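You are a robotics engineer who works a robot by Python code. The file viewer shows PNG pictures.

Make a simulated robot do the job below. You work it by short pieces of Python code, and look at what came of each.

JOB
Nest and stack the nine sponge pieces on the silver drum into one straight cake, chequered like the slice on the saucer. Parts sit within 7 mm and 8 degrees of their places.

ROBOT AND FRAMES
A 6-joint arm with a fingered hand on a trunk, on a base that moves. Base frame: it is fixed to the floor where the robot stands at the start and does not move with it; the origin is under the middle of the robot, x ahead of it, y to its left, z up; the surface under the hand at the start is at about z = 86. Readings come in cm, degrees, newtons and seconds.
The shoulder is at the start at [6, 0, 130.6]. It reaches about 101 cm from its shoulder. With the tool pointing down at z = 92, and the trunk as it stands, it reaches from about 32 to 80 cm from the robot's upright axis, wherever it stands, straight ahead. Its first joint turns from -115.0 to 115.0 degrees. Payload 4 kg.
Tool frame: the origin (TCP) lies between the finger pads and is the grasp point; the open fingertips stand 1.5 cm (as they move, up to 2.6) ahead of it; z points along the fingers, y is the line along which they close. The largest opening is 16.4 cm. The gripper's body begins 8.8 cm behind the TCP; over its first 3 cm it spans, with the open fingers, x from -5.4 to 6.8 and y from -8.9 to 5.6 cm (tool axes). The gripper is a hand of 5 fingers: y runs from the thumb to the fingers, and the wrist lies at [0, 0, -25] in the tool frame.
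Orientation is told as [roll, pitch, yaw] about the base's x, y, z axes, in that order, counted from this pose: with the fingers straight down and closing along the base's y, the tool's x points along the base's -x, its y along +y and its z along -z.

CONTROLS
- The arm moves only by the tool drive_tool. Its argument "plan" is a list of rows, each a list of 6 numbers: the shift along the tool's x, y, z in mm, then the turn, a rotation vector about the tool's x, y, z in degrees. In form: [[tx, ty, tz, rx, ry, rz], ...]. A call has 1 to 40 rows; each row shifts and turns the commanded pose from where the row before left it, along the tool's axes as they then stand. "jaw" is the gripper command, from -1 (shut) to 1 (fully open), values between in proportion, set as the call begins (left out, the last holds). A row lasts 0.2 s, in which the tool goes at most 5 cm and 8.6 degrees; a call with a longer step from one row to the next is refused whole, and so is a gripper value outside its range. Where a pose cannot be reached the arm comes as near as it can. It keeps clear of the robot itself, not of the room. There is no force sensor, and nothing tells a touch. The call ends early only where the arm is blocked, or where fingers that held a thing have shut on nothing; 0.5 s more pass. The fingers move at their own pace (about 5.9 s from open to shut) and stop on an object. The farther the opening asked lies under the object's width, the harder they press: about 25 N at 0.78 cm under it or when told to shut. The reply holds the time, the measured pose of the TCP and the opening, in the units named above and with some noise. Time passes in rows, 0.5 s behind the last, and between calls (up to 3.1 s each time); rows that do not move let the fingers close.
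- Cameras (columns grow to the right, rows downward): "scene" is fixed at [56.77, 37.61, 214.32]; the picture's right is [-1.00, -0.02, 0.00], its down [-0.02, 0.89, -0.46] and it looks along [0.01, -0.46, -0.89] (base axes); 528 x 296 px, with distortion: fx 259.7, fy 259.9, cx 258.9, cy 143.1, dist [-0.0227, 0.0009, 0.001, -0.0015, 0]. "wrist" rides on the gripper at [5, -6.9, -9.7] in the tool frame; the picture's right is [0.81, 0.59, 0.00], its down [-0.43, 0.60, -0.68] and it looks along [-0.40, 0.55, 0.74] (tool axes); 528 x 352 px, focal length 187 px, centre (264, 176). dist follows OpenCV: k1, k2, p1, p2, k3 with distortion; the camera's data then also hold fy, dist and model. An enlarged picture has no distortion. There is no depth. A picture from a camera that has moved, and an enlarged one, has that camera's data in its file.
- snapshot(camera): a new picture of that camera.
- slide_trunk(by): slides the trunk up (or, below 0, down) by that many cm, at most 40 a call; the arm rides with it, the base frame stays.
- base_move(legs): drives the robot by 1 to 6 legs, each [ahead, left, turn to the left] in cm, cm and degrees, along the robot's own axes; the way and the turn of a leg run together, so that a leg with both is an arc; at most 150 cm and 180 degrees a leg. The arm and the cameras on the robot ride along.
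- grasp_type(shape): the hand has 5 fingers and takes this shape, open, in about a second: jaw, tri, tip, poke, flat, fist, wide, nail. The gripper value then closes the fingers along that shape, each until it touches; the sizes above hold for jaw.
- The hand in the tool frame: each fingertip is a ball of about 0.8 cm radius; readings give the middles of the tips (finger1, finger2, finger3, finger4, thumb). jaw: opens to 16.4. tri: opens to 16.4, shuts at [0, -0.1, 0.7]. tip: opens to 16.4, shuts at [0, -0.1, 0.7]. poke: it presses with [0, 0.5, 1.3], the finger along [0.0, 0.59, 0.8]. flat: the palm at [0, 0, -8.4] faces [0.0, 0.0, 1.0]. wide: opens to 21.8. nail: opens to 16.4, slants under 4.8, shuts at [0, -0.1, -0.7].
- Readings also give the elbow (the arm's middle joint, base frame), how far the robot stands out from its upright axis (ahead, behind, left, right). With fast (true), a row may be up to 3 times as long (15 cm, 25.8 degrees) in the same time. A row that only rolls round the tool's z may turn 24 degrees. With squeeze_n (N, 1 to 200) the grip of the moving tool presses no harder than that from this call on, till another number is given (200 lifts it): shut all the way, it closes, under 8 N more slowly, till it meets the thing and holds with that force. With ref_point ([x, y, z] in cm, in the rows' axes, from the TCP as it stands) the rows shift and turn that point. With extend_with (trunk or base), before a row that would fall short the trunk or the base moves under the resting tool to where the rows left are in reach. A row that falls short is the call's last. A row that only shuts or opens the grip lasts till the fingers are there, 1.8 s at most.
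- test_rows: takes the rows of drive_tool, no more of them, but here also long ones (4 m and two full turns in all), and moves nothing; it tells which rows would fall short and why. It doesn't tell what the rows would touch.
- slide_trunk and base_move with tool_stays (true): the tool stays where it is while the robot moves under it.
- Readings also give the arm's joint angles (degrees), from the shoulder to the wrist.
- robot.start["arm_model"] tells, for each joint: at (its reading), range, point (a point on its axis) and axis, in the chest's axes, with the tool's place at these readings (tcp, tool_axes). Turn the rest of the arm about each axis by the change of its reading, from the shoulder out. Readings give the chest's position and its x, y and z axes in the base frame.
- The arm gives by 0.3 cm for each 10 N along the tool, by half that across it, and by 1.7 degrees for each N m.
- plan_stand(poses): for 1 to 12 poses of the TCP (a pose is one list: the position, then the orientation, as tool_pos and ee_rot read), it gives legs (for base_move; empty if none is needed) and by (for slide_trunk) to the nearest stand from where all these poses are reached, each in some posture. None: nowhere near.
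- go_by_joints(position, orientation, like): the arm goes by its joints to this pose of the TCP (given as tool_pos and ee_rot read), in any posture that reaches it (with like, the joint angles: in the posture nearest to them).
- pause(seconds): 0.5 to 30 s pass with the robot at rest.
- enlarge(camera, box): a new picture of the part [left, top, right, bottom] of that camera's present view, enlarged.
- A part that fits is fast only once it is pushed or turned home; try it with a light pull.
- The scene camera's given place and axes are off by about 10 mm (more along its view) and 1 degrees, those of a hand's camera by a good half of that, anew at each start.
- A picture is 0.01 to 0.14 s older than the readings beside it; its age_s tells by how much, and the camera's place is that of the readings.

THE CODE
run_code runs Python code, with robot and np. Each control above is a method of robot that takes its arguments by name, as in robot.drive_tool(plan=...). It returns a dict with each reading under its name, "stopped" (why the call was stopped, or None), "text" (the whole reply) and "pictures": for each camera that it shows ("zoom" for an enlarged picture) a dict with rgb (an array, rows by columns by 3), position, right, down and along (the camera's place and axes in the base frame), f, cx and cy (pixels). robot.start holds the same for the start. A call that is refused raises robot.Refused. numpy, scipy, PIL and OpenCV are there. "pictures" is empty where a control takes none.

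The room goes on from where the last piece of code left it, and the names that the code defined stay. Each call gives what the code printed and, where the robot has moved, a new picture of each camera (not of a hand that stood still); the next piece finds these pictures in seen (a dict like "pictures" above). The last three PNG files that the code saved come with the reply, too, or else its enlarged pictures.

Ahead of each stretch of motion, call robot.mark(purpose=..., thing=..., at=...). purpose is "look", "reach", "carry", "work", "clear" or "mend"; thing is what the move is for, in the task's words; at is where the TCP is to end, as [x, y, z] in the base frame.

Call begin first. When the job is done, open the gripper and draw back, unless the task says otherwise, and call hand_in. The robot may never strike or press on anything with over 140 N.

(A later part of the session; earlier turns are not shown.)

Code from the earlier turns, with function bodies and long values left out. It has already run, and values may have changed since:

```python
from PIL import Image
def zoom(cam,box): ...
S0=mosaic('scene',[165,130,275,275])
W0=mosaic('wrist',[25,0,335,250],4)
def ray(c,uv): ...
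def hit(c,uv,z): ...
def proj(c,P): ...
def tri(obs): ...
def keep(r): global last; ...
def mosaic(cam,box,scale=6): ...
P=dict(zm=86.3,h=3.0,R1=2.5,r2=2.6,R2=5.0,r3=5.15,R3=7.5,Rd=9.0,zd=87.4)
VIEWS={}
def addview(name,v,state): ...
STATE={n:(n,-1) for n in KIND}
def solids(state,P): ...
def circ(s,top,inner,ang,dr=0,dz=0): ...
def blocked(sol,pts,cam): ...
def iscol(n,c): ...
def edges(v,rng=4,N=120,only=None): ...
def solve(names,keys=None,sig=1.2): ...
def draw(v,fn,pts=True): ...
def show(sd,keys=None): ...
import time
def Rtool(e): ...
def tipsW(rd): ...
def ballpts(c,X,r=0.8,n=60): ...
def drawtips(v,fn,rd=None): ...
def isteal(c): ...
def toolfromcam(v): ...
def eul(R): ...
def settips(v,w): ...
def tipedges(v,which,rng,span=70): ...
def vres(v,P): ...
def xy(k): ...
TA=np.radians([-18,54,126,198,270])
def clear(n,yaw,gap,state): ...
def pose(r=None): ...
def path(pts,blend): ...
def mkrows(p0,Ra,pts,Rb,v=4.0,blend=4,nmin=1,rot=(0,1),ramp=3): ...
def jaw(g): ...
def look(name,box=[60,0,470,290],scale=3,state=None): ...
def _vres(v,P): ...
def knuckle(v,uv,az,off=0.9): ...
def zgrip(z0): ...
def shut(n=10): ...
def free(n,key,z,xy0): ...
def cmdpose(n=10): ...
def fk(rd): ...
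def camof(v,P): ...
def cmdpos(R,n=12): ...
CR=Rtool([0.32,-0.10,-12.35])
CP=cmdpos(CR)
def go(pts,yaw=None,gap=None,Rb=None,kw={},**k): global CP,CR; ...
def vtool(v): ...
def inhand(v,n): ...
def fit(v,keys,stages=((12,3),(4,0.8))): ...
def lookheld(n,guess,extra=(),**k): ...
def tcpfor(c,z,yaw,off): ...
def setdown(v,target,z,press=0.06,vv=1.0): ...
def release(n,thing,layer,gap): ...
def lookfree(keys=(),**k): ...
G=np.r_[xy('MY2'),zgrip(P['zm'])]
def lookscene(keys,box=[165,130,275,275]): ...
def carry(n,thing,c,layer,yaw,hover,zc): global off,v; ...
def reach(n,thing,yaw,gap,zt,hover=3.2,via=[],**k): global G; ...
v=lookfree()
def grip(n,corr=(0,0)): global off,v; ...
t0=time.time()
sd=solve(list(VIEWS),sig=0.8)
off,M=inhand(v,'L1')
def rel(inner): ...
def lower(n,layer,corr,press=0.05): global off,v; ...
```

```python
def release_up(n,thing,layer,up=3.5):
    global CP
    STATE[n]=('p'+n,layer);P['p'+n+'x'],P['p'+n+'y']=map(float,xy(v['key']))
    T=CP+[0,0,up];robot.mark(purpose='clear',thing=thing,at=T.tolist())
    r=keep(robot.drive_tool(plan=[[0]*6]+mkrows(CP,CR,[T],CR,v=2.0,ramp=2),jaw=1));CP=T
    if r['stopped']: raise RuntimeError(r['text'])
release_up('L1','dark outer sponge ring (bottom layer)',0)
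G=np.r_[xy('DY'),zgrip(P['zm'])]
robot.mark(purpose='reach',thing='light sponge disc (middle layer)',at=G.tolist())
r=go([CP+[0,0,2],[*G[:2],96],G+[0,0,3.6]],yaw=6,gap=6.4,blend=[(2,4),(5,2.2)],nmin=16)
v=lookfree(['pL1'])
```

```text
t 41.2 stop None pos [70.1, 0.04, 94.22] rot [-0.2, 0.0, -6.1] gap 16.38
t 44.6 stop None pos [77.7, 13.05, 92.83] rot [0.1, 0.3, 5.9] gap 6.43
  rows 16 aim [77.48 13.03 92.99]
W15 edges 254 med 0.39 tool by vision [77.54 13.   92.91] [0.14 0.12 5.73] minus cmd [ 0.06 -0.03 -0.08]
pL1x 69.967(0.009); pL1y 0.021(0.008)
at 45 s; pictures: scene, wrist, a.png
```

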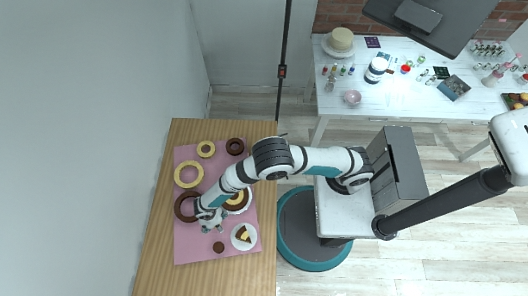

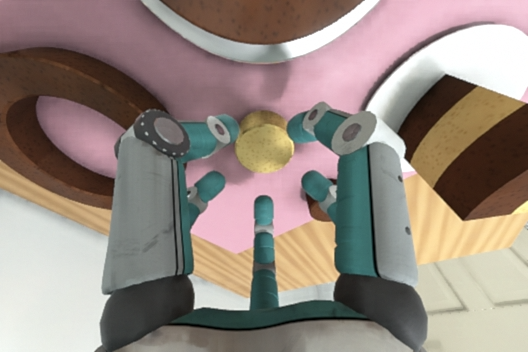

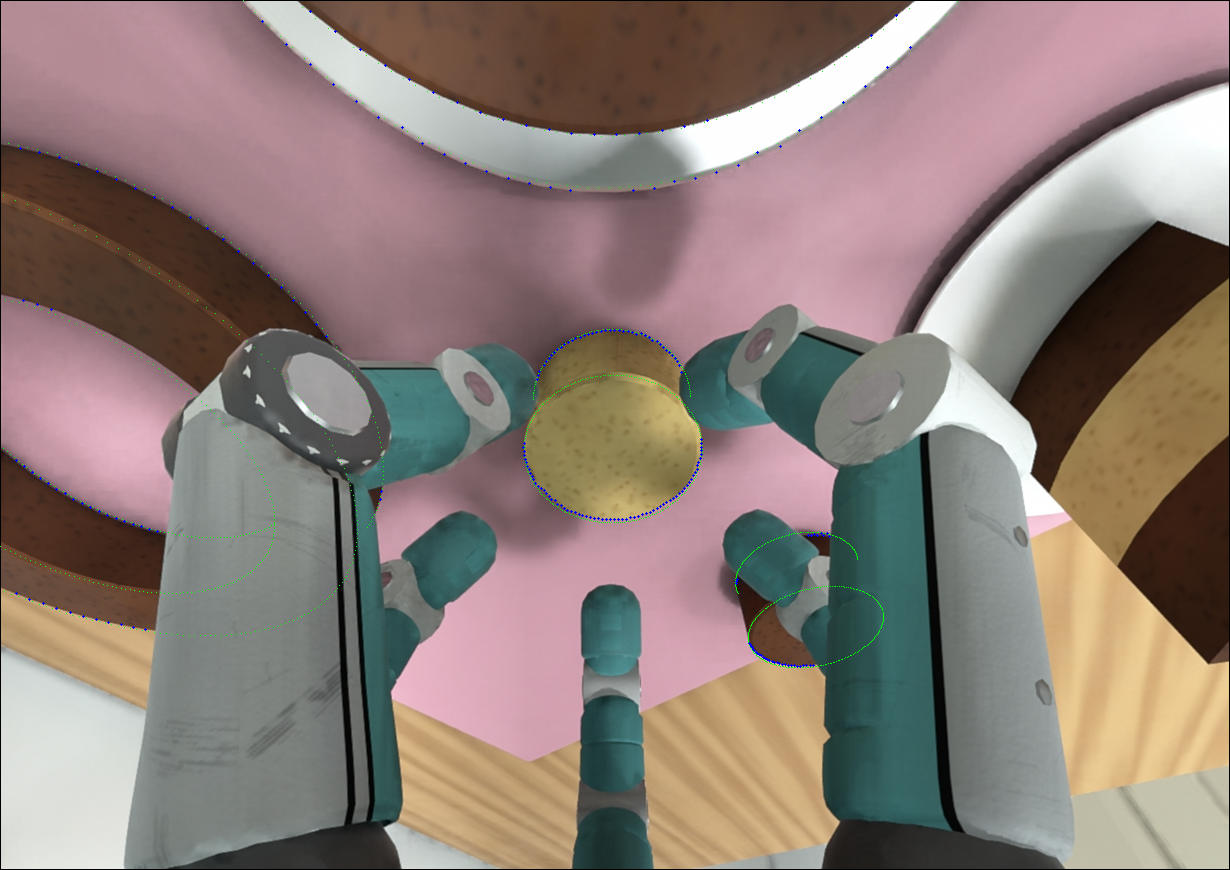

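```python
G[2]+=0.08
grip('DY')
assert 4.2<last['finger_gap']<5.1
AX=np.array([69.97,-0.06])
carry('DY','light sponge disc (middle layer)',AX,1,2,0.6,97)
```

```text
t 46.1 stop None pos [77.45, 13.01, 89.36] rot [0.1, 0.3, 5.9] gap 6.43
  rows 5 aim [77.48 13.03 89.47]
t 47.7 stop None pos [77.45, 13.0, 89.34] rot [0.1, 0.3, 5.9] gap 4.62
[[2.89, -1.04, 0.58], [1.77, 2.38, 0.57], [-1.68, 2.35, 0.6], [-2.8, -1.05, 0.55], [-0.03, -3.02, 0.62]]
W16 edges 183 med 0.19 tool by vision [77.42 12.89 89.35] [0.21 0.13 5.84] minus cmd [-0.05 -0.14 -0.12]
g16x 77.386(0.014); g16y 12.813(0.021); g16z 87.396(0.017); g16a -0.107(0.533); g16b 0.163(0.396)
  in hand [ 0.04 -0.08  1.96] tilt [-0.04  0.3 ]
t 50.5 stop None pos [70.12, 0.11, 93.93] rot [-0.1, 0.2, 1.9] gap 4.66
  rows 11 aim [70.01  0.02 93.81]
W17 edges 442 med 0.19 tool by vision [70.    0.05 93.93] [-0.04  0.12  1.86] minus cmd [-0.01  0.03  0.12]
g17x 69.953(0.013); g17y -0.025(0.017); g17z 91.977(0.014); g17a -0.017(0.461); g17b 0.249(0.383)
  in hand [ 0.04 -0.08  1.95] tilt [-0.12 -0.03]
offset to place [-0.02  0.03] height 0.7289104352250608
at 50 s; pictures: scene, wrist, a.png
```

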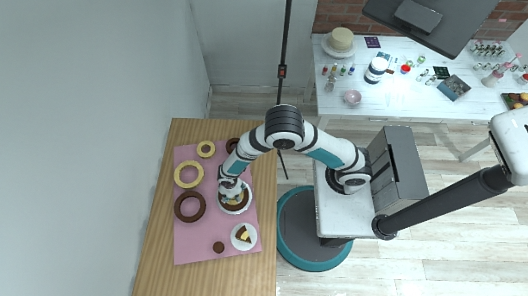

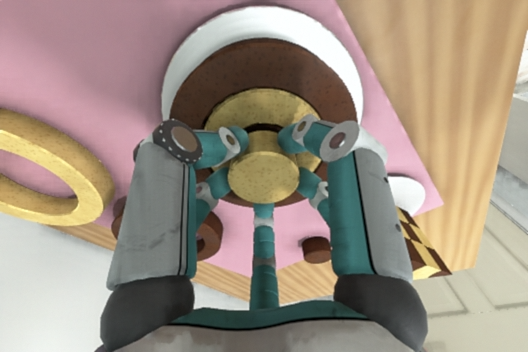

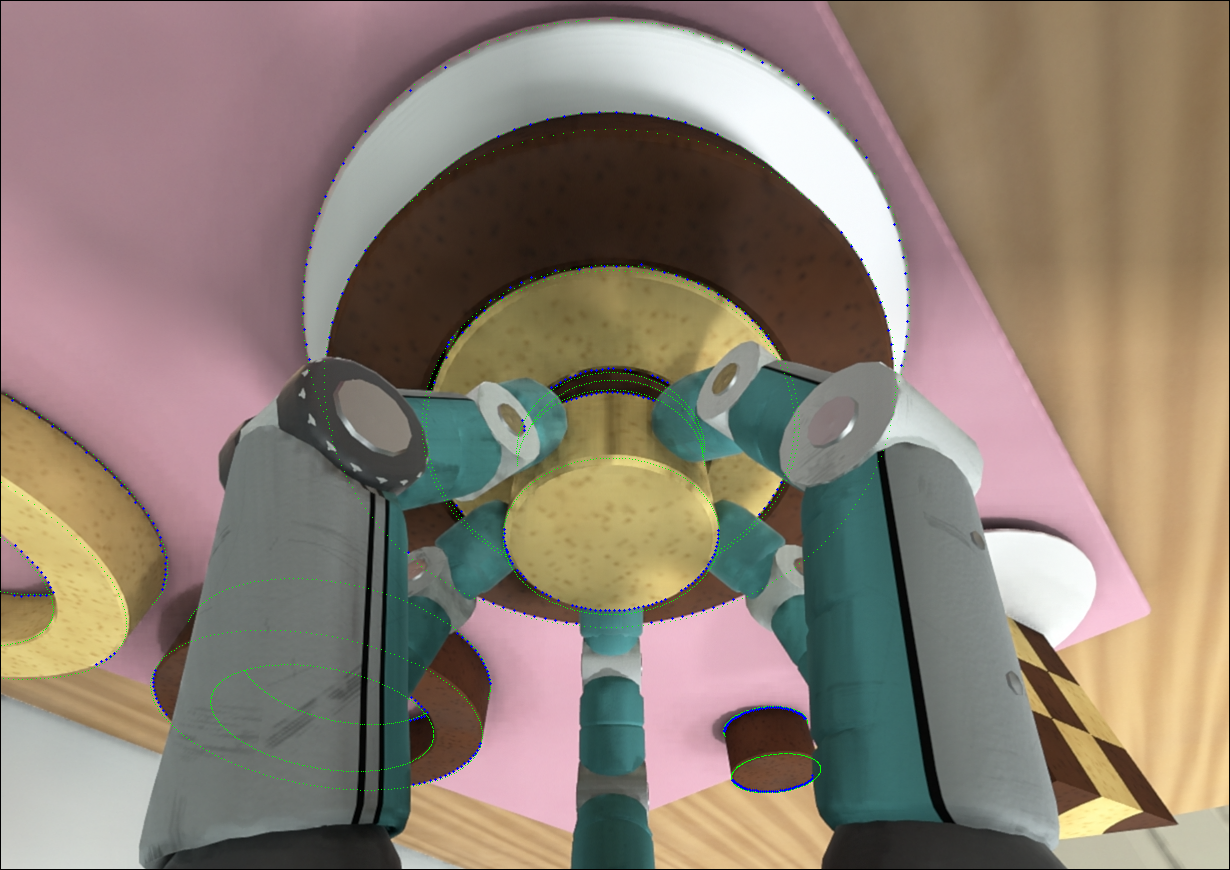

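```python
assert lower('DY',1,(0,0),press=0.0)
release('DY','light sponge disc (middle layer)',1,6.4)
reach('MD','dark middle sponge ring (middle layer)',2,11.6,99.5)
lookscene(['pDY','pL1','pMY2']);print(xy('drum'))
v=lookfree()
```

```text
t 51.5 stop None pos [70.35, -0.15, 93.24] rot [-0.1, 0.1, 1.9] gap 4.66
  rows 3 aim [70.01  0.02 93.08]
W18 edges 422 med 0.21 tool by vision [70.09 -0.02 93.27] [-0.02  0.09  1.78] minus cmd [ 0.08 -0.04  0.2 ]
g18x 70.053(0.014); g18y -0.100(0.016); g18z 91.342(0.014); g18a 0.145(0.450); g18b 0.096(0.402)
  in hand [ 0.04 -0.07  1.93] tilt [-0.   -0.17]
height over seat 0.09343253342592606 off drum centre [0.08 0.01]
t 52.8 stop None pos [70.13, -0.13, 93.15] rot [-0.1, 0.2, 1.9] gap 6.36
t 56.1 stop None pos [71.62, -27.4, 92.37] rot [0.0, 0.2, 1.9] gap 11.46
  rows 14 aim [ 71.49 -27.19  92.59]
[[6.34, -2.07, 0.67], [3.9, 5.4, 0.66], [-3.95, 5.3, 0.82], [-6.26, -1.97, 0.74], [0.07, -6.61, 0.63]]
pDYx 70.089(0.020); pDYy -0.079(0.020); pL1x 70.007(0.010); pL1y -0.029(0.010); pMY2x 69.893(0.012); pMY2y 0.028(0.011)
[69.98 -0.11]
W20 edges 424 med 0.25 tool by vision [ 71.49 -27.33  92.46] [-0.02  0.24  1.8 ] minus cmd [-0.   -0.14 -0.14]
at 56 s; pictures: scene, wrist, s.png, a.png
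```

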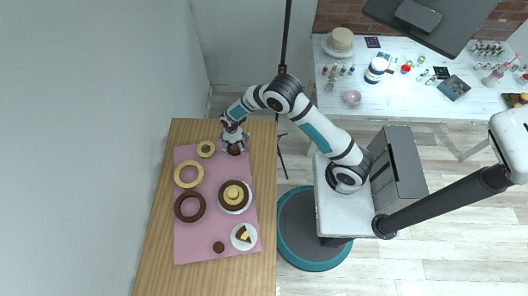

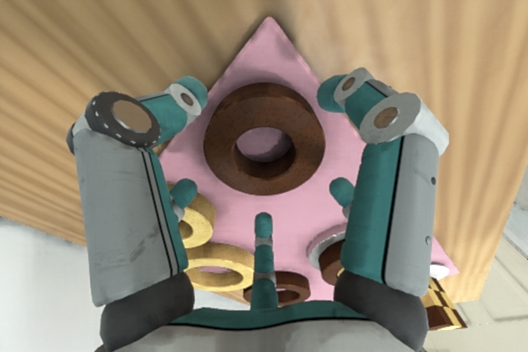

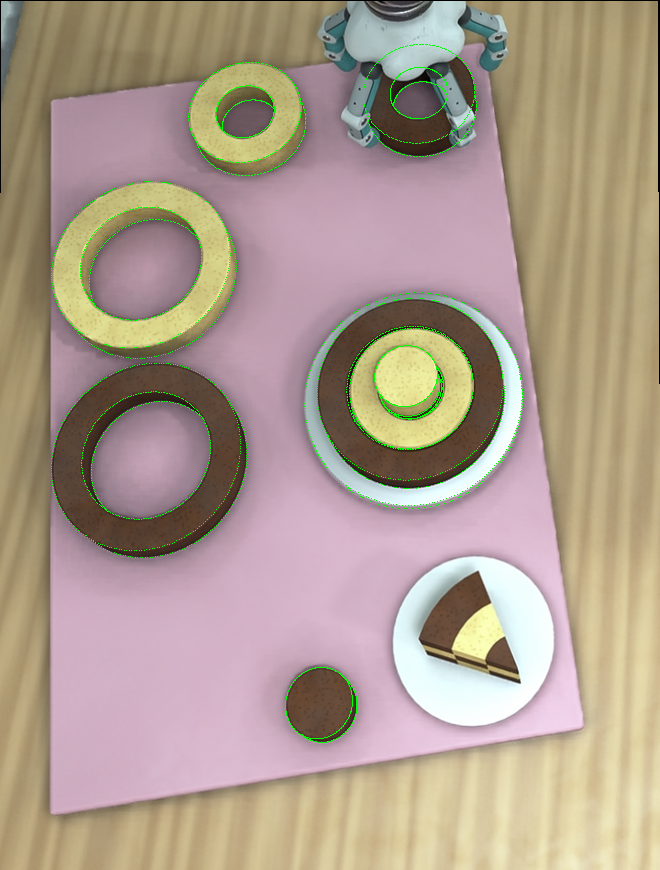

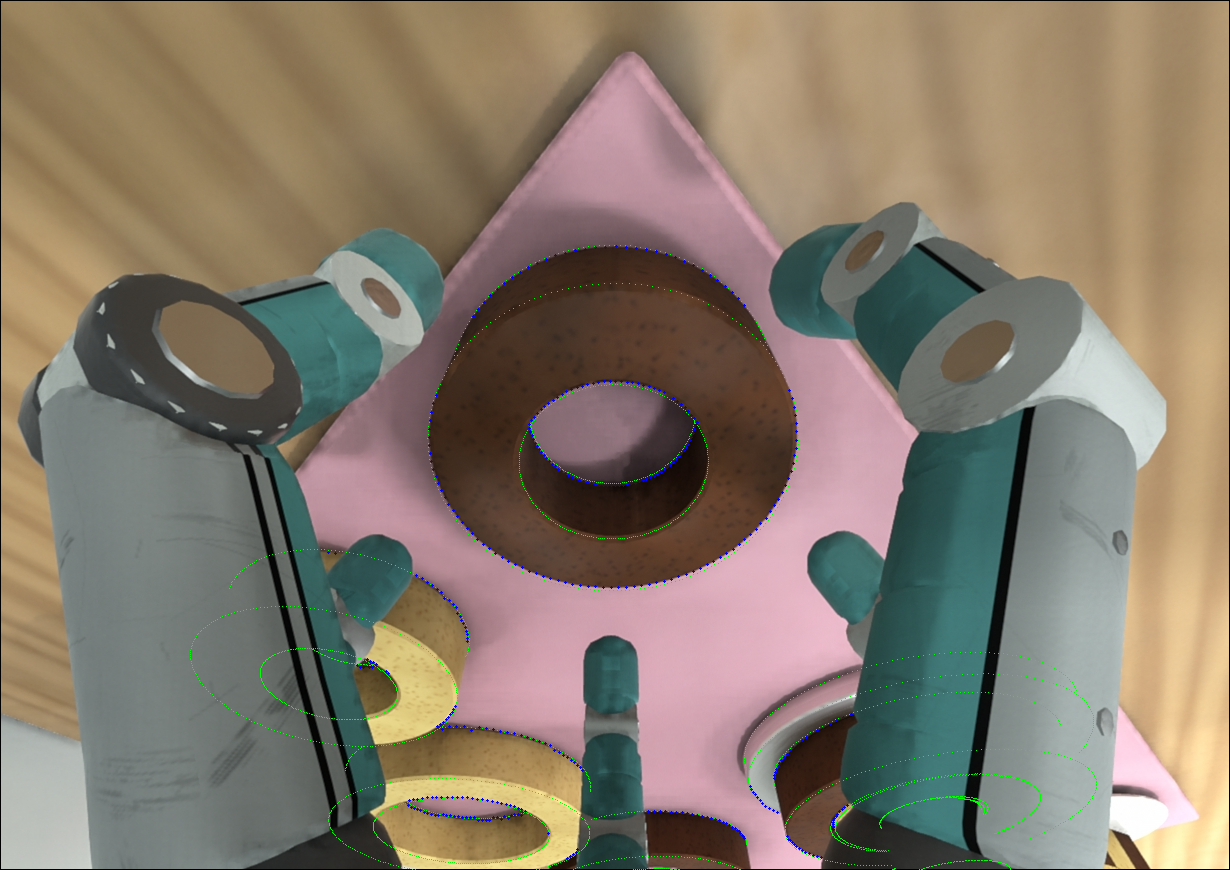

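```python
G[2]+=0.08
grip('MD')
assert 9<last['finger_gap']<10.2
carry('MD','dark middle sponge ring (middle layer)',xy('pDY')+[-0.06,0],1,6,P['h']+0.65,99.5)
rel(['pDY'])
```

```text
t 58.0 stop None pos [71.37, -27.09, 89.37] rot [-0.1, 0.2, 1.9] gap 11.46
  rows 5 aim [ 71.49 -27.19  89.47]
t 59.7 stop None pos [71.37, -27.1, 89.35] rot [-0.1, 0.2, 1.9] gap 9.31
[[4.99, -1.7, 0.57], [3.11, 4.34, 0.59], [-3.35, 4.46, 0.61], [-5.3, -1.76, 0.6], [-0.04, -5.42, 0.61]]
W21 edges 247 med 0.22 tool by vision [ 71.49 -27.2   89.35] [-0.01  0.19  1.97] minus cmd [-0.   -0.01 -0.12]
g21x 71.666(0.019); g21y -27.224(0.023); g21z 87.378(0.017); g21a 0.388(0.095); g21b -0.074(0.090)
  in hand [-0.18 -0.03  1.97] tilt [ 0.28 -0.4 ]
t 63.8 stop None pos [69.84, -0.04, 96.67] rot [-0.1, 0.3, 6.1] gap 9.3
  rows 16 aim [69.85 -0.07 96.63]
W22 edges 458 med 0.23 tool by vision [69.79 -0.09 96.71] [-0.03  0.2   6.12] minus cmd [-0.05 -0.02  0.07]
g22x 69.975(0.007); g22y -0.090(0.007); g22z 94.731(0.010); g22a 0.378(0.080); g22b -0.094(0.092)
  in hand [-0.19 -0.02  1.98] tilt [ 0.33 -0.39]
offset to place [-0.05 -0.01] height 3.482322497456082
W22 edges 450 med 0.2 tool by vision [69.81 -0.08 96.73] [-0.05  0.28  6.13] minus cmd [-0.04 -0.01  0.1 ]
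g22x 69.988(0.007); g22y -0.085(0.007); g22z 94.754(0.010); g22a 0.354(0.080); g22b -0.036(0.092); pDYx 70.217(0.023); pDYy 0.080(0.018)
ring minus inner [-0.23 -0.17] inner minus drum [0.24 0.19]
at 64 s; pictures: scene, wrist, a.png
```

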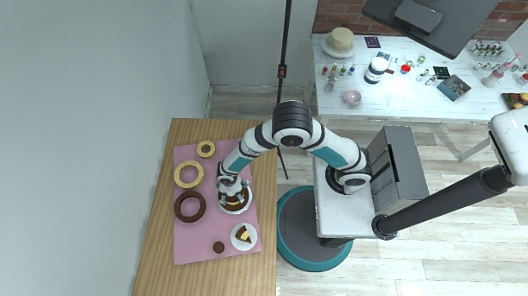

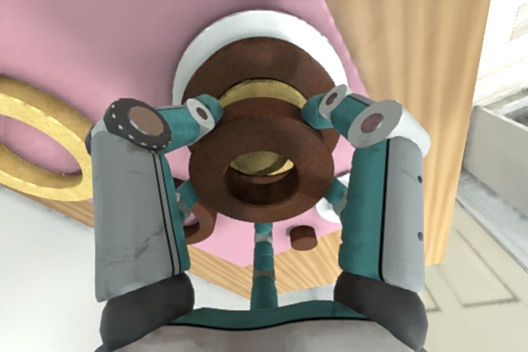

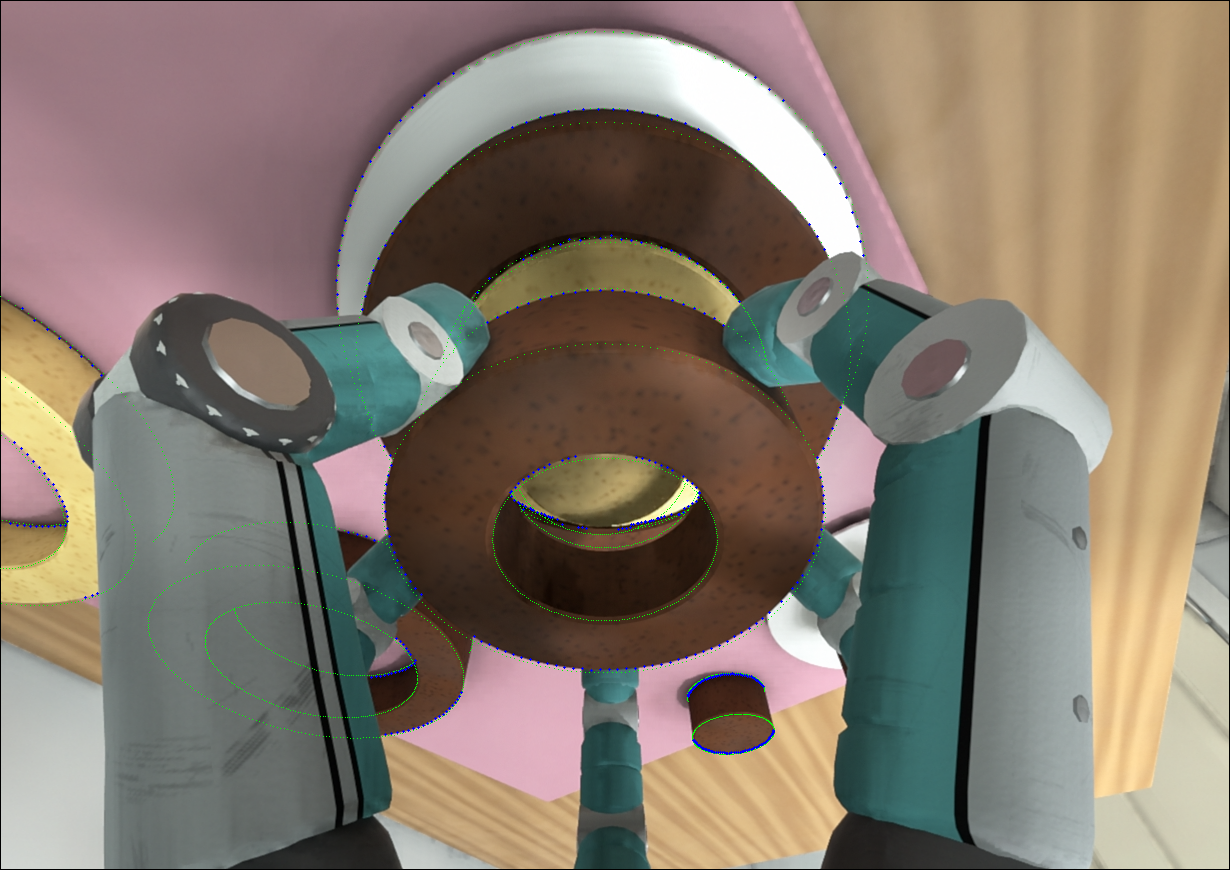

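```python
P['pDYx'],P['pDYy']=70.08,-0.08
def closeup(box=[220,135,308,194],fn='z.png'):
    Z=mosaic('wrist',box,6);Z['state']=v['state'];Z['name']=v['name'];draw(Z,fn)
    im=Image.open(fn);im.resize((im.width*2,im.height*2),Image.BICUBIC).save(fn)
closeup()
```

```text
at 64 s; pictures: z.png
```

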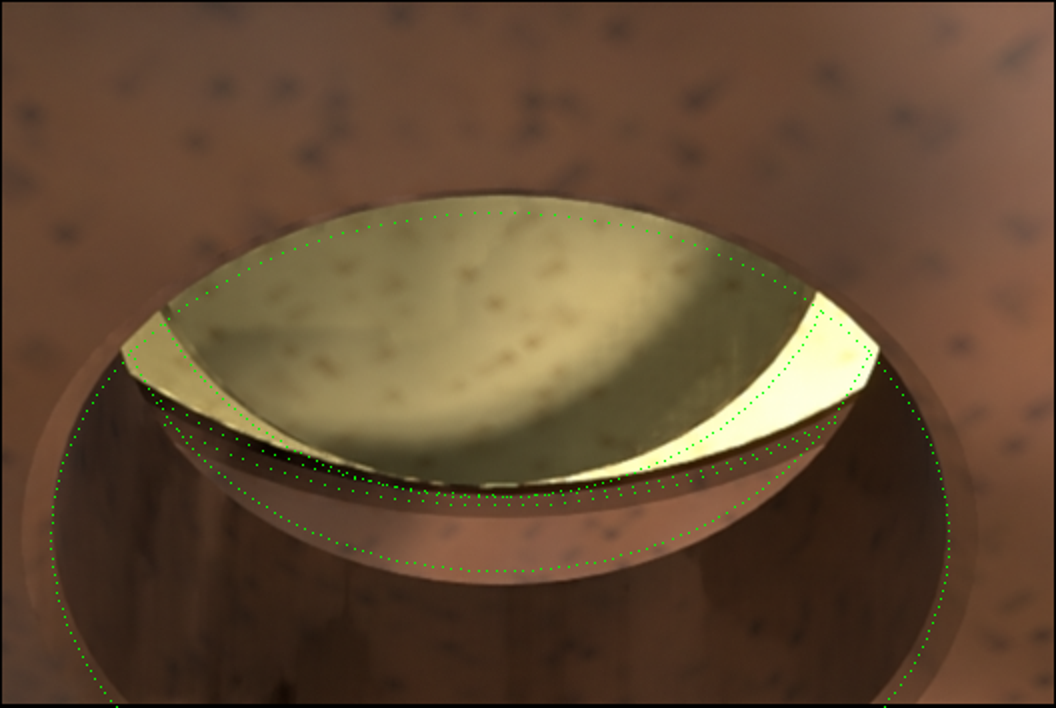

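```python
assert lower('MD',1,(0.02,0.0),press=0.0)
Image.open('a.png').save('seat.png')
release('MD','dark middle sponge ring (middle layer)',1,11.2);P['pMDx'],P['pMDy']=map(float,xy(v['key']))
reach('LY','light outer sponge ring (middle layer)',10,16.4,99.5)
lookscene(['pMD','pL1']);print(xy('drum'))
v=lookfree()
```

```text
t 65.6 stop None pos [69.85, -0.1, 93.19] rot [-0.2, 0.1, 6.1] gap 9.28
  rows 8 aim [69.87 -0.07 93.13]
W23 edges 404 med 0.18 tool by vision [69.89 -0.18 93.19] [-0.14 -0.14  6.04] minus cmd [ 0.02 -0.11  0.06]
g23x 70.076(0.006); g23y -0.190(0.007); g23z 91.241(0.009); g23a 0.088(0.098); g23b -0.119(0.113)
  in hand [-0.18 -0.02  1.95] tilt [-0.02 -0.22]
height over seat -0.007447585040992077 off drum centre [ 0.1  -0.08]
t 67.0 stop None pos [69.96, -0.11, 93.17] rot [-0.2, 0.0, 6.1] gap 11.19
t 70.1 stop None pos [93.96, -10.34, 92.61] rot [0.0, 0.1, 10.2] gap 16.41
  rows 13 aim [ 93.72 -10.34  92.59]
[[8.45, -2.78, 0.68], [5.31, 7.35, 0.64], [-5.27, 7.28, 0.62], [-8.47, -2.78, 0.71], [-0.05, -9.06, 0.69]]
pMDx 70.104(0.013); pMDy -0.210(0.010); pL1x 69.996(0.010); pL1y -0.027(0.010)
[69.98 -0.11]
W25 edges 363 med 0.18 tool by vision [ 93.75 -10.27  92.58] [ 0.11  0.05 10.17] minus cmd [ 0.03  0.07 -0.01]
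at 70 s; pictures: scene, wrist, seat.png, s.png, a.png
```

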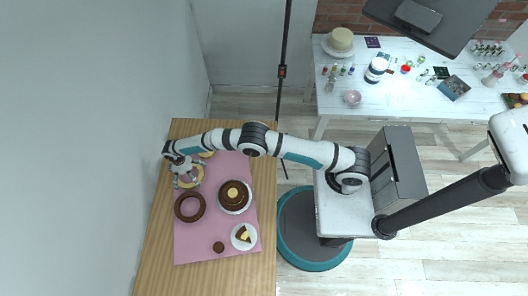

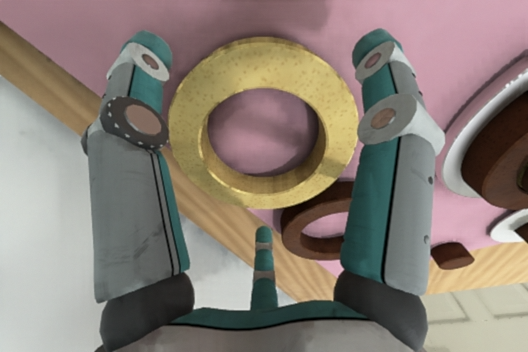

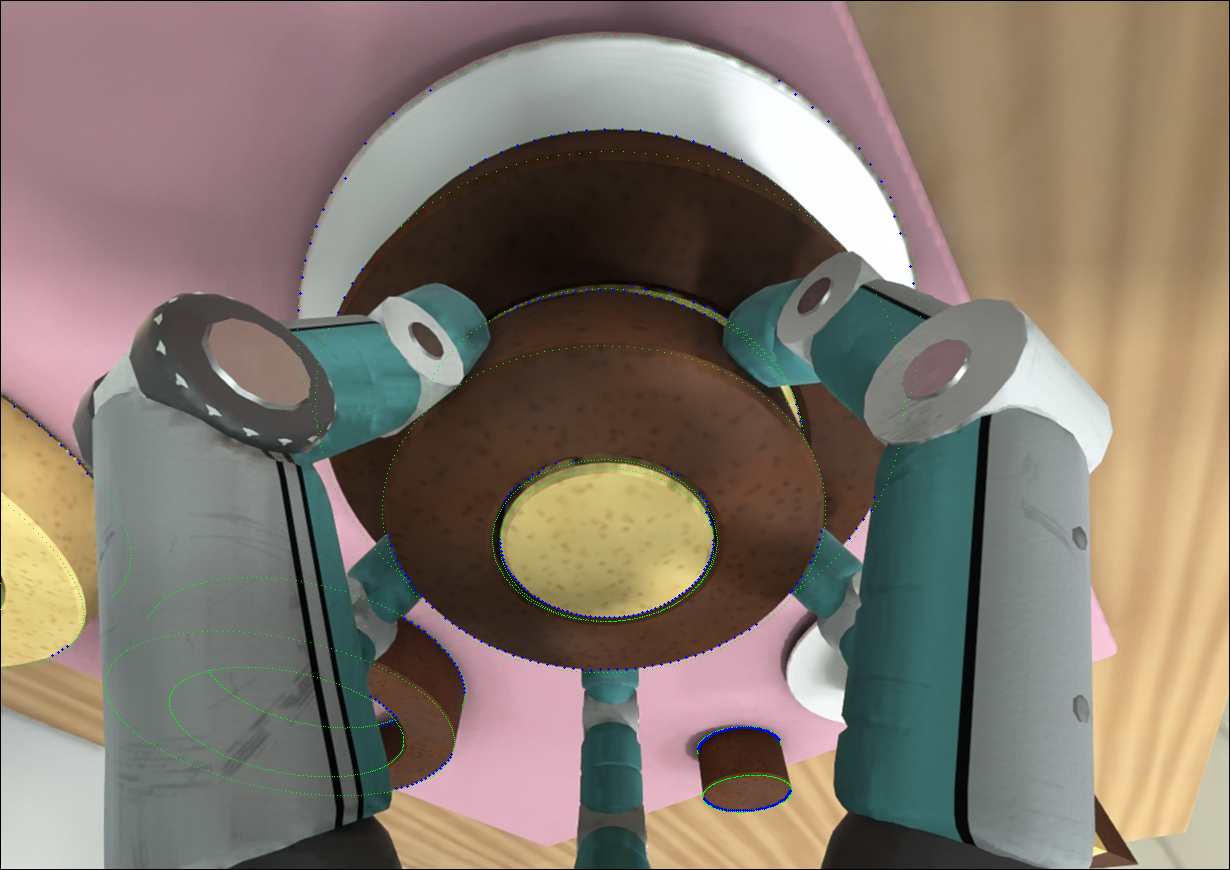

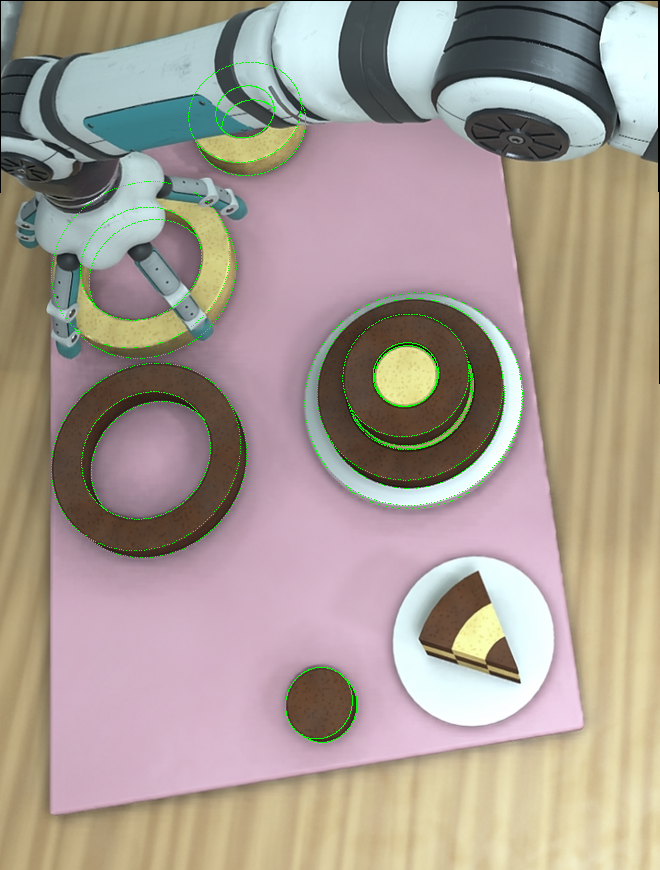

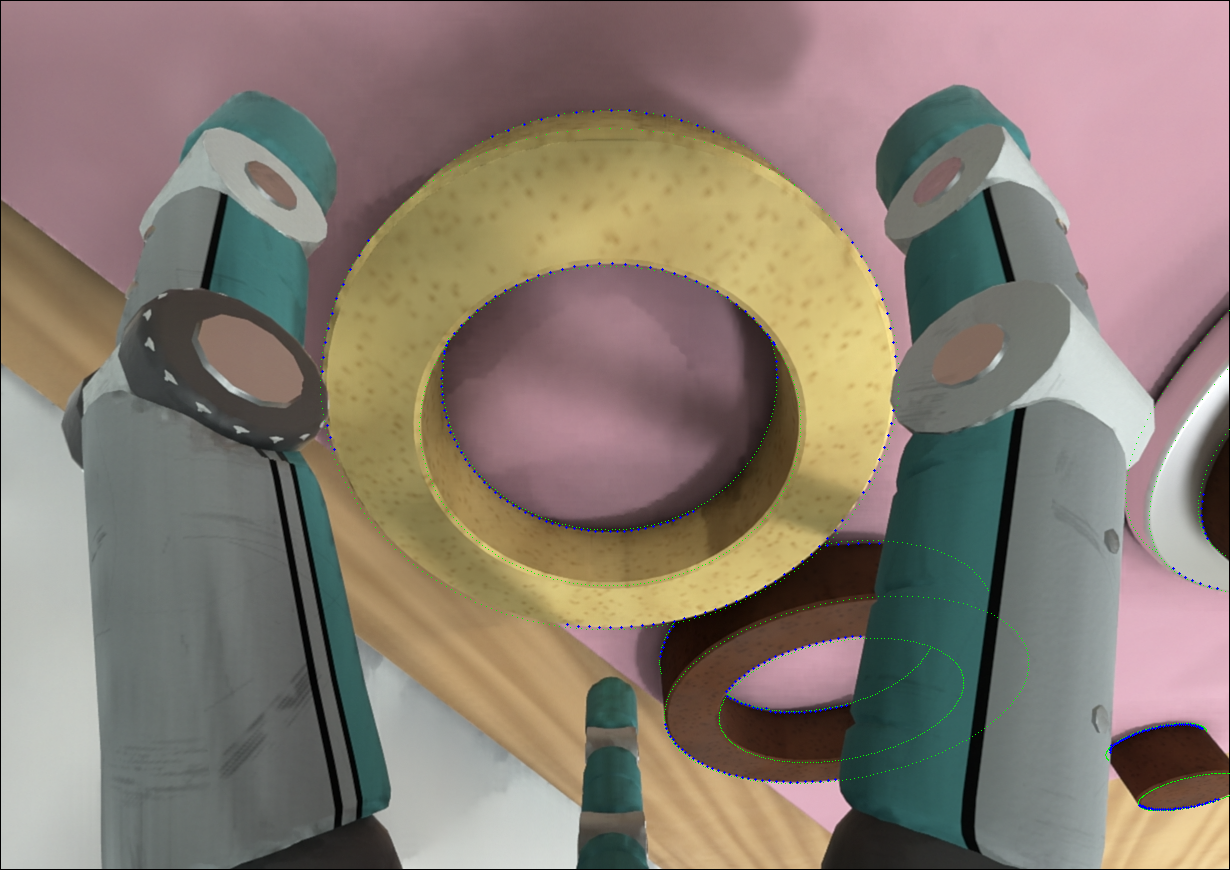

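```python
G[2]+=0.05
grip('LY')
assert 14.2<last['finger_gap']<15.2
carry('LY','light outer sponge ring (middle layer)',xy('pMD')+[-0.12,0.06],1,10,P['h']+0.7,99.5)
rel(['pMD'])
```

```text
t 72.2 stop None pos [93.77, -10.31, 89.28] rot [0.0, 0.1, 10.2] gap 16.41
  rows 5 aim [ 93.72 -10.34  89.44]
t 73.5 stop None pos [93.68, -10.33, 89.36] rot [0.0, 0.2, 10.2] gap 14.69
[[7.5, -2.51, 0.71], [4.56, 6.35, 0.73], [-4.7, 6.4, 0.74], [-7.59, -2.42, 0.69], [-0.06, -8.15, 0.7]]
W26 edges 237 med 0.16 tool by vision [ 93.65 -10.3   89.38] [ 0.03  0.16 10.29] minus cmd [-0.07  0.04 -0.06]
g26x 93.767(0.018); g26y -10.344(0.026); g26z 87.312(0.018); g26a -0.043(0.059); g26b 0.270(0.068)
  in hand [-0.12 -0.06  2.07] tilt [-0.12  0.02]
t 77.1 stop None pos [69.7, 0.14, 96.71] rot [-0.1, 0.1, 10.2] gap 14.55
  rows 16 aim [69.86 -0.11 96.78]
W27 edges 436 med 0.24 tool by vision [69.65  0.01 96.62] [ 0.16  0.05 10.18] minus cmd [-0.21  0.12 -0.17]
g27x 69.788(0.006); g27y -0.034(0.006); g27z 94.557(0.009); g27a -0.138(0.052); g27b 0.024(0.063)
  in hand [-0.14 -0.07  2.06] tilt [0.01 0.29]
offset to place [-0.2   0.12] height 3.308807374892297
W27 edges 436 med 0.25 tool by vision [69.64  0.01 96.61] [ 0.15  0.06 10.18] minus cmd [-0.21  0.12 -0.17]
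g27x 69.788(0.006); g27y -0.030(0.006); g27z 94.555(0.009); g27a -0.126(0.052); g27b 0.023(0.063); pMDx 70.085(0.012); pMDy -0.198(0.008)
ring minus inner [-0.3   0.17] inner minus drum [ 0.11 -0.09]
at 77 s; pictures: scene, wrist, a.png
```

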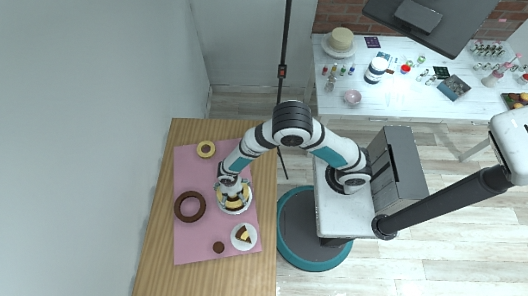

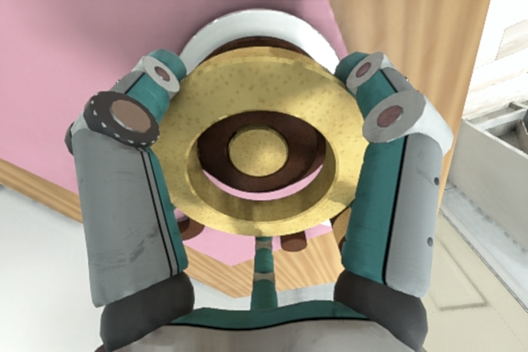

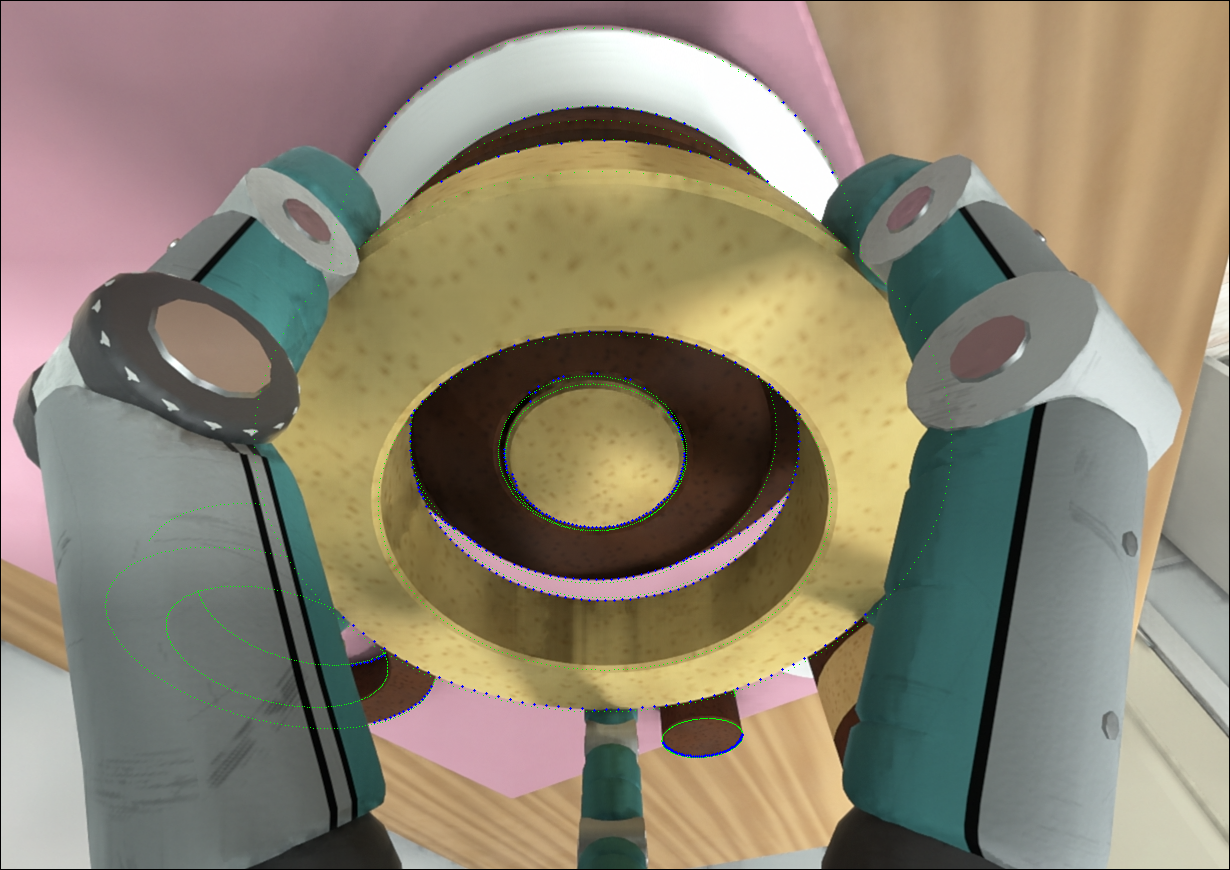

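```python
print(lower('LY',1,(0.16,-0.08),press=0.1))
```

```text
t 79.3 stop None pos [70.16, -0.06, 93.28] rot [0.0, 0.1, 10.2] gap 14.51
  rows 7 aim [70.02 -0.19 93.38]
W28 edges 398 med 0.31 tool by vision [70.01 -0.1  93.21] [ 0.36 -0.09 10.2 ] minus cmd [-0.01  0.09 -0.17]
g28x 70.140(0.006); g28y -0.119(0.006); g28z 91.176(0.008); g28a 0.102(0.053); g28b -0.043(0.070)
  in hand [-0.12 -0.06  2.03] tilt [-0.02  0.27]
height over seat -0.07248258104267746 off drum centre [ 0.16 -0.01]
True
at 79 s; pictures: scene, wrist, a.png
```

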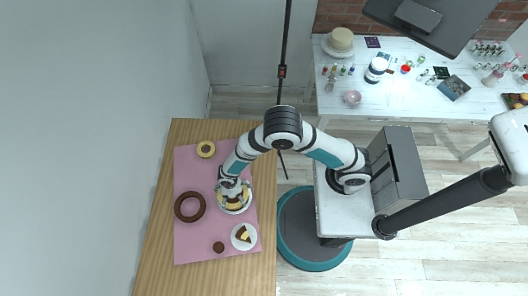

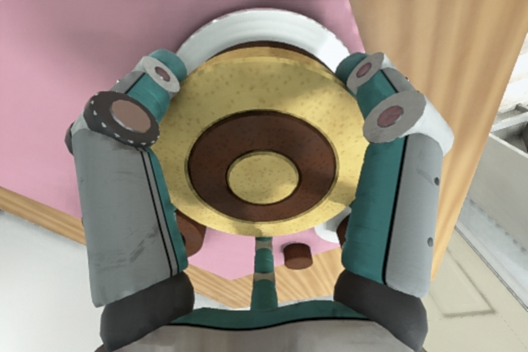

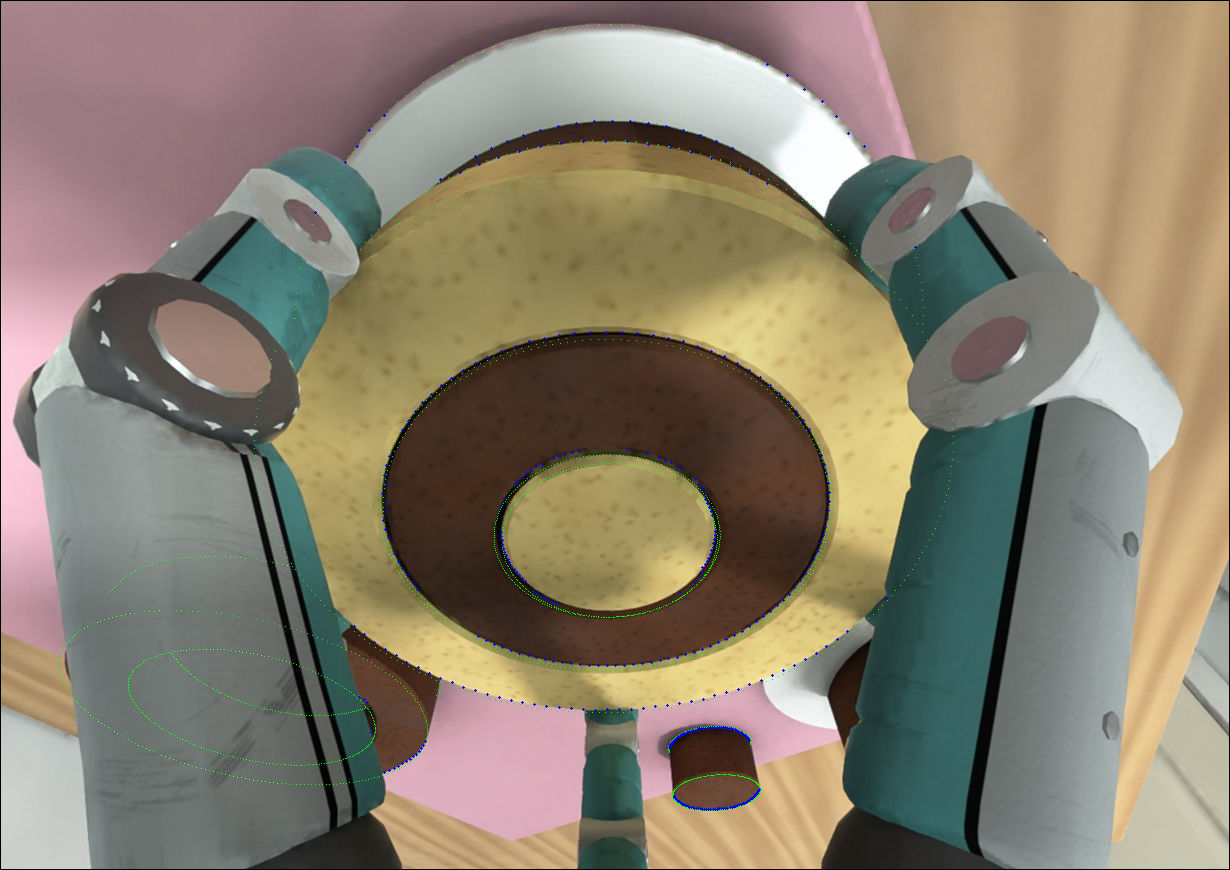

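```python
cs,cw=camof(S0,P),camof(W0,P)
SL=[]
for n,a,b in [('tip',(520,682),(1117,845)),('o1',(419,639),(1008,870)),('o2',(481,571),(1029,817))]:
    X,e=tri([(cs,a),(cw,b)]);SL.append(X);d=X[:2]-xy('D2');print(n,X,e,np.linalg.norm(d),np.degrees(np.arctan2(d[1],d[0]))%360)
t=np.linspace(0,1,30)[:,None];a,b=SL[1]-SL[0],SL[2]-SL[0];arc=a*(1-t)+b*t;arc*=7.5/np.linalg.norm(arc,axis=1)[:,None]
OUT=np.concatenate([SL[0]+a*t,SL[0]+b*t,SL[0]+arc])[:,:2]
for y in (10,20,30,35,40,45,50):
    F=np.concatenate([(np.stack([r*np.cos(TA),r*np.sin(TA),0*TA],1)@Rtool([0,0,y]).T)[:,:2]+xy('D2') for r in (4,5.5,7.2)])
    print(y,np.linalg.norm(F[:,None]-OUT[None],axis=2).min()-1.2)
```

```text
tip [60.22 22.43 95.94] [0.29, 0.29] 14.815312912745757 185.1216469662665
o1 [67.3  19.92 96.36] [0.02, 0.02] 8.576453957043357 206.55051063531232
o2 [62.96 15.27 97.1 ] [0.13, 0.13] 14.709663054144869 215.25339010830012
10 0.19073510318984743
20 0.8862128409784533
30 2.0323772480354902
35 2.6401733227146
40 3.2587452203994483
45 3.6630748581971773
50 3.050516373016756
at 79 s; pictures: none, as the robot has not moved
```

```python
release_up('LY','light outer sponge ring (middle layer)',1)
G=np.r_[xy('D2'),zgrip(P['zm'])+0.08]
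robot.mark(purpose='reach',thing='dark sponge disc (top layer)',at=G.tolist())
r=go([[*CP[:2],101.5],[*G[:2],101.5],G+[0,0,4.5]],yaw=40,gap=6.4,blend=[(4,4),(4,3.5)],nmin=18,rot=(0,0.72))
v=lookfree()
```

```text
t 81.8 stop None pos [70.24, -0.09, 96.8] rot [-0.1, 0.1, 10.2] gap 16.39
t 85.8 stop None pos [74.99, 23.99, 93.67] rot [0.0, 0.2, 40.1] gap 6.44
  rows 18 aim [74.97 23.76 93.97]
W29 edges 113 med 0.09 tool by vision [74.9  23.71 93.76] [ 0.07  0.33 40.08] minus cmd [-0.08 -0.05 -0.22]
at 86 s; pictures: scene, wrist, a.png
```

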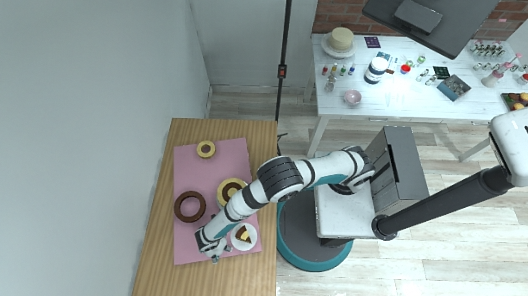

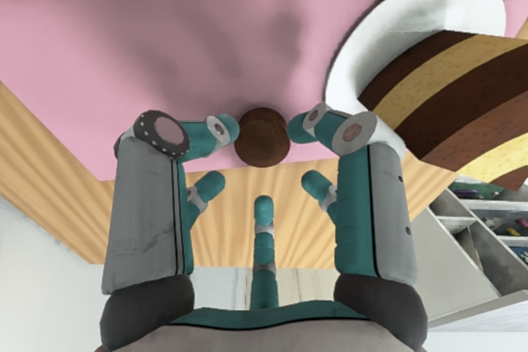

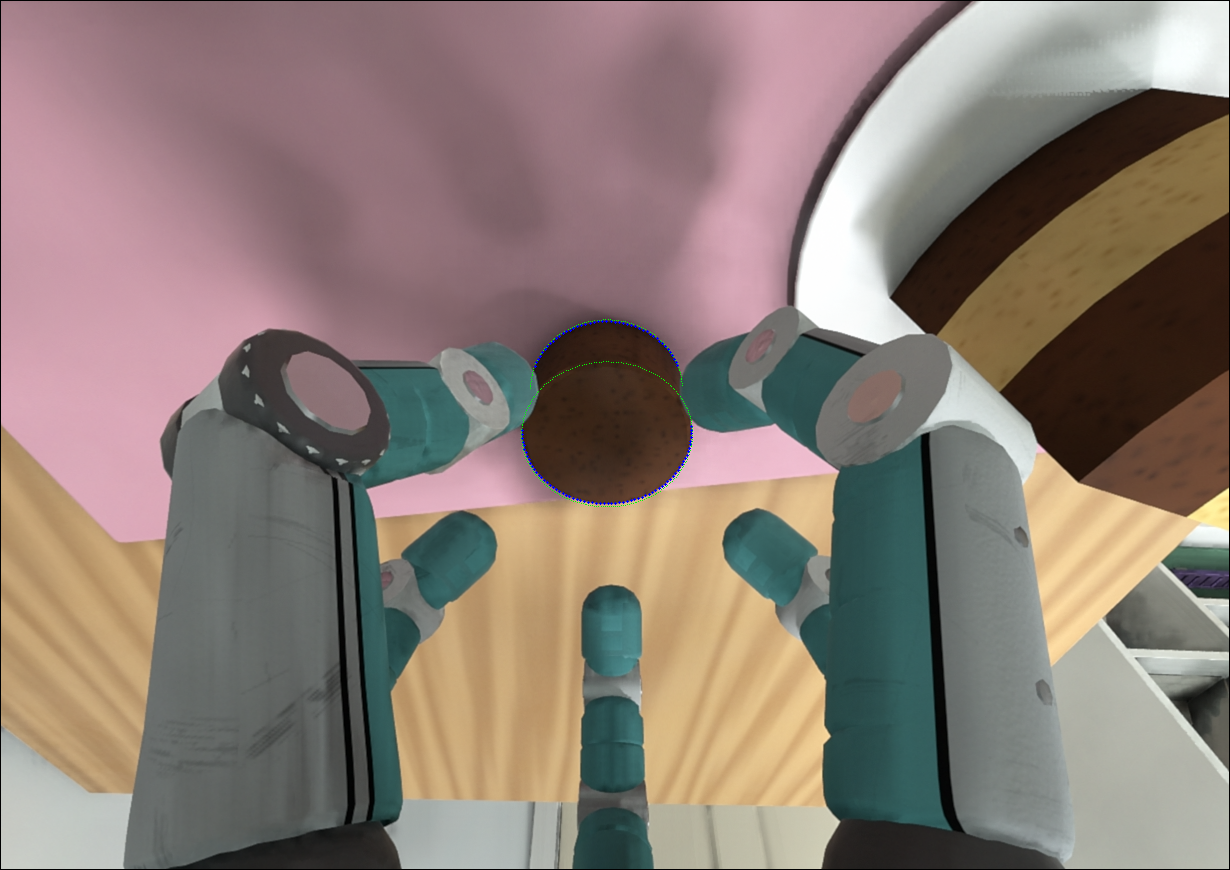

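```python
G[2]+=0.05
grip('D2')
assert 4.2<last['finger_gap']<5.1
AX=np.array([70.0,-0.1])
carry('D2','dark sponge disc (top layer)',AX,2,40,0.6,101)
print(last['joint angles'])
```

```text
t 87.1 stop None pos [75.03, 23.73, 89.32] rot [0.1, 0.3, 40.1] gap 6.44
  rows 5 aim [74.97 23.76 89.52]
t 88.8 stop None pos [75.05, 23.73, 89.33] rot [0.0, 0.2, 40.1] gap 4.54
[[2.7, -1.03, 0.58], [1.79, 2.43, 0.73], [-1.8, 2.47, 0.59], [-2.72, -1.0, 0.55], [0.08, -2.95, 0.61]]
W30 edges 84 med 0.07 tool by vision [75.08 23.77 89.47] [-0.    0.22 40.  ] minus cmd [ 0.11  0.02 -0.05]
g30x 75.111(0.044); g30y 23.798(0.046); g30z 87.371(0.043); g30a 0.332(0.512); g30b 0.063(0.307)
  in hand [-0.05 -0.    2.1 ] tilt [ 0.38 -0.3 ]
t 92.5 stop None pos [69.99, -0.12, 96.51] rot [0.1, 0.2, 40.1] gap 4.53
  rows 16 aim [69.96 -0.13 96.71]
W31 edges 341 med 0.22 tool by vision [69.91 -0.24 96.45] [-0.1  -0.01 40.09] minus cmd [-0.05 -0.11 -0.26]
g31x 69.948(0.010); g31y -0.213(0.019); g31z 94.356(0.015); g31a 0.066(0.517); g31b -0.131(0.310)
  in hand [-0.04  0.    2.1 ] tilt [ 0.14 -0.06]
offset to place [-0.05 -0.11] height 0.3427524727162572
[0.2, 36.9, 0.0, 117.7, -0.3, 25.4, -130.1]
at 92 s; pictures: scene, wrist, a.png
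```

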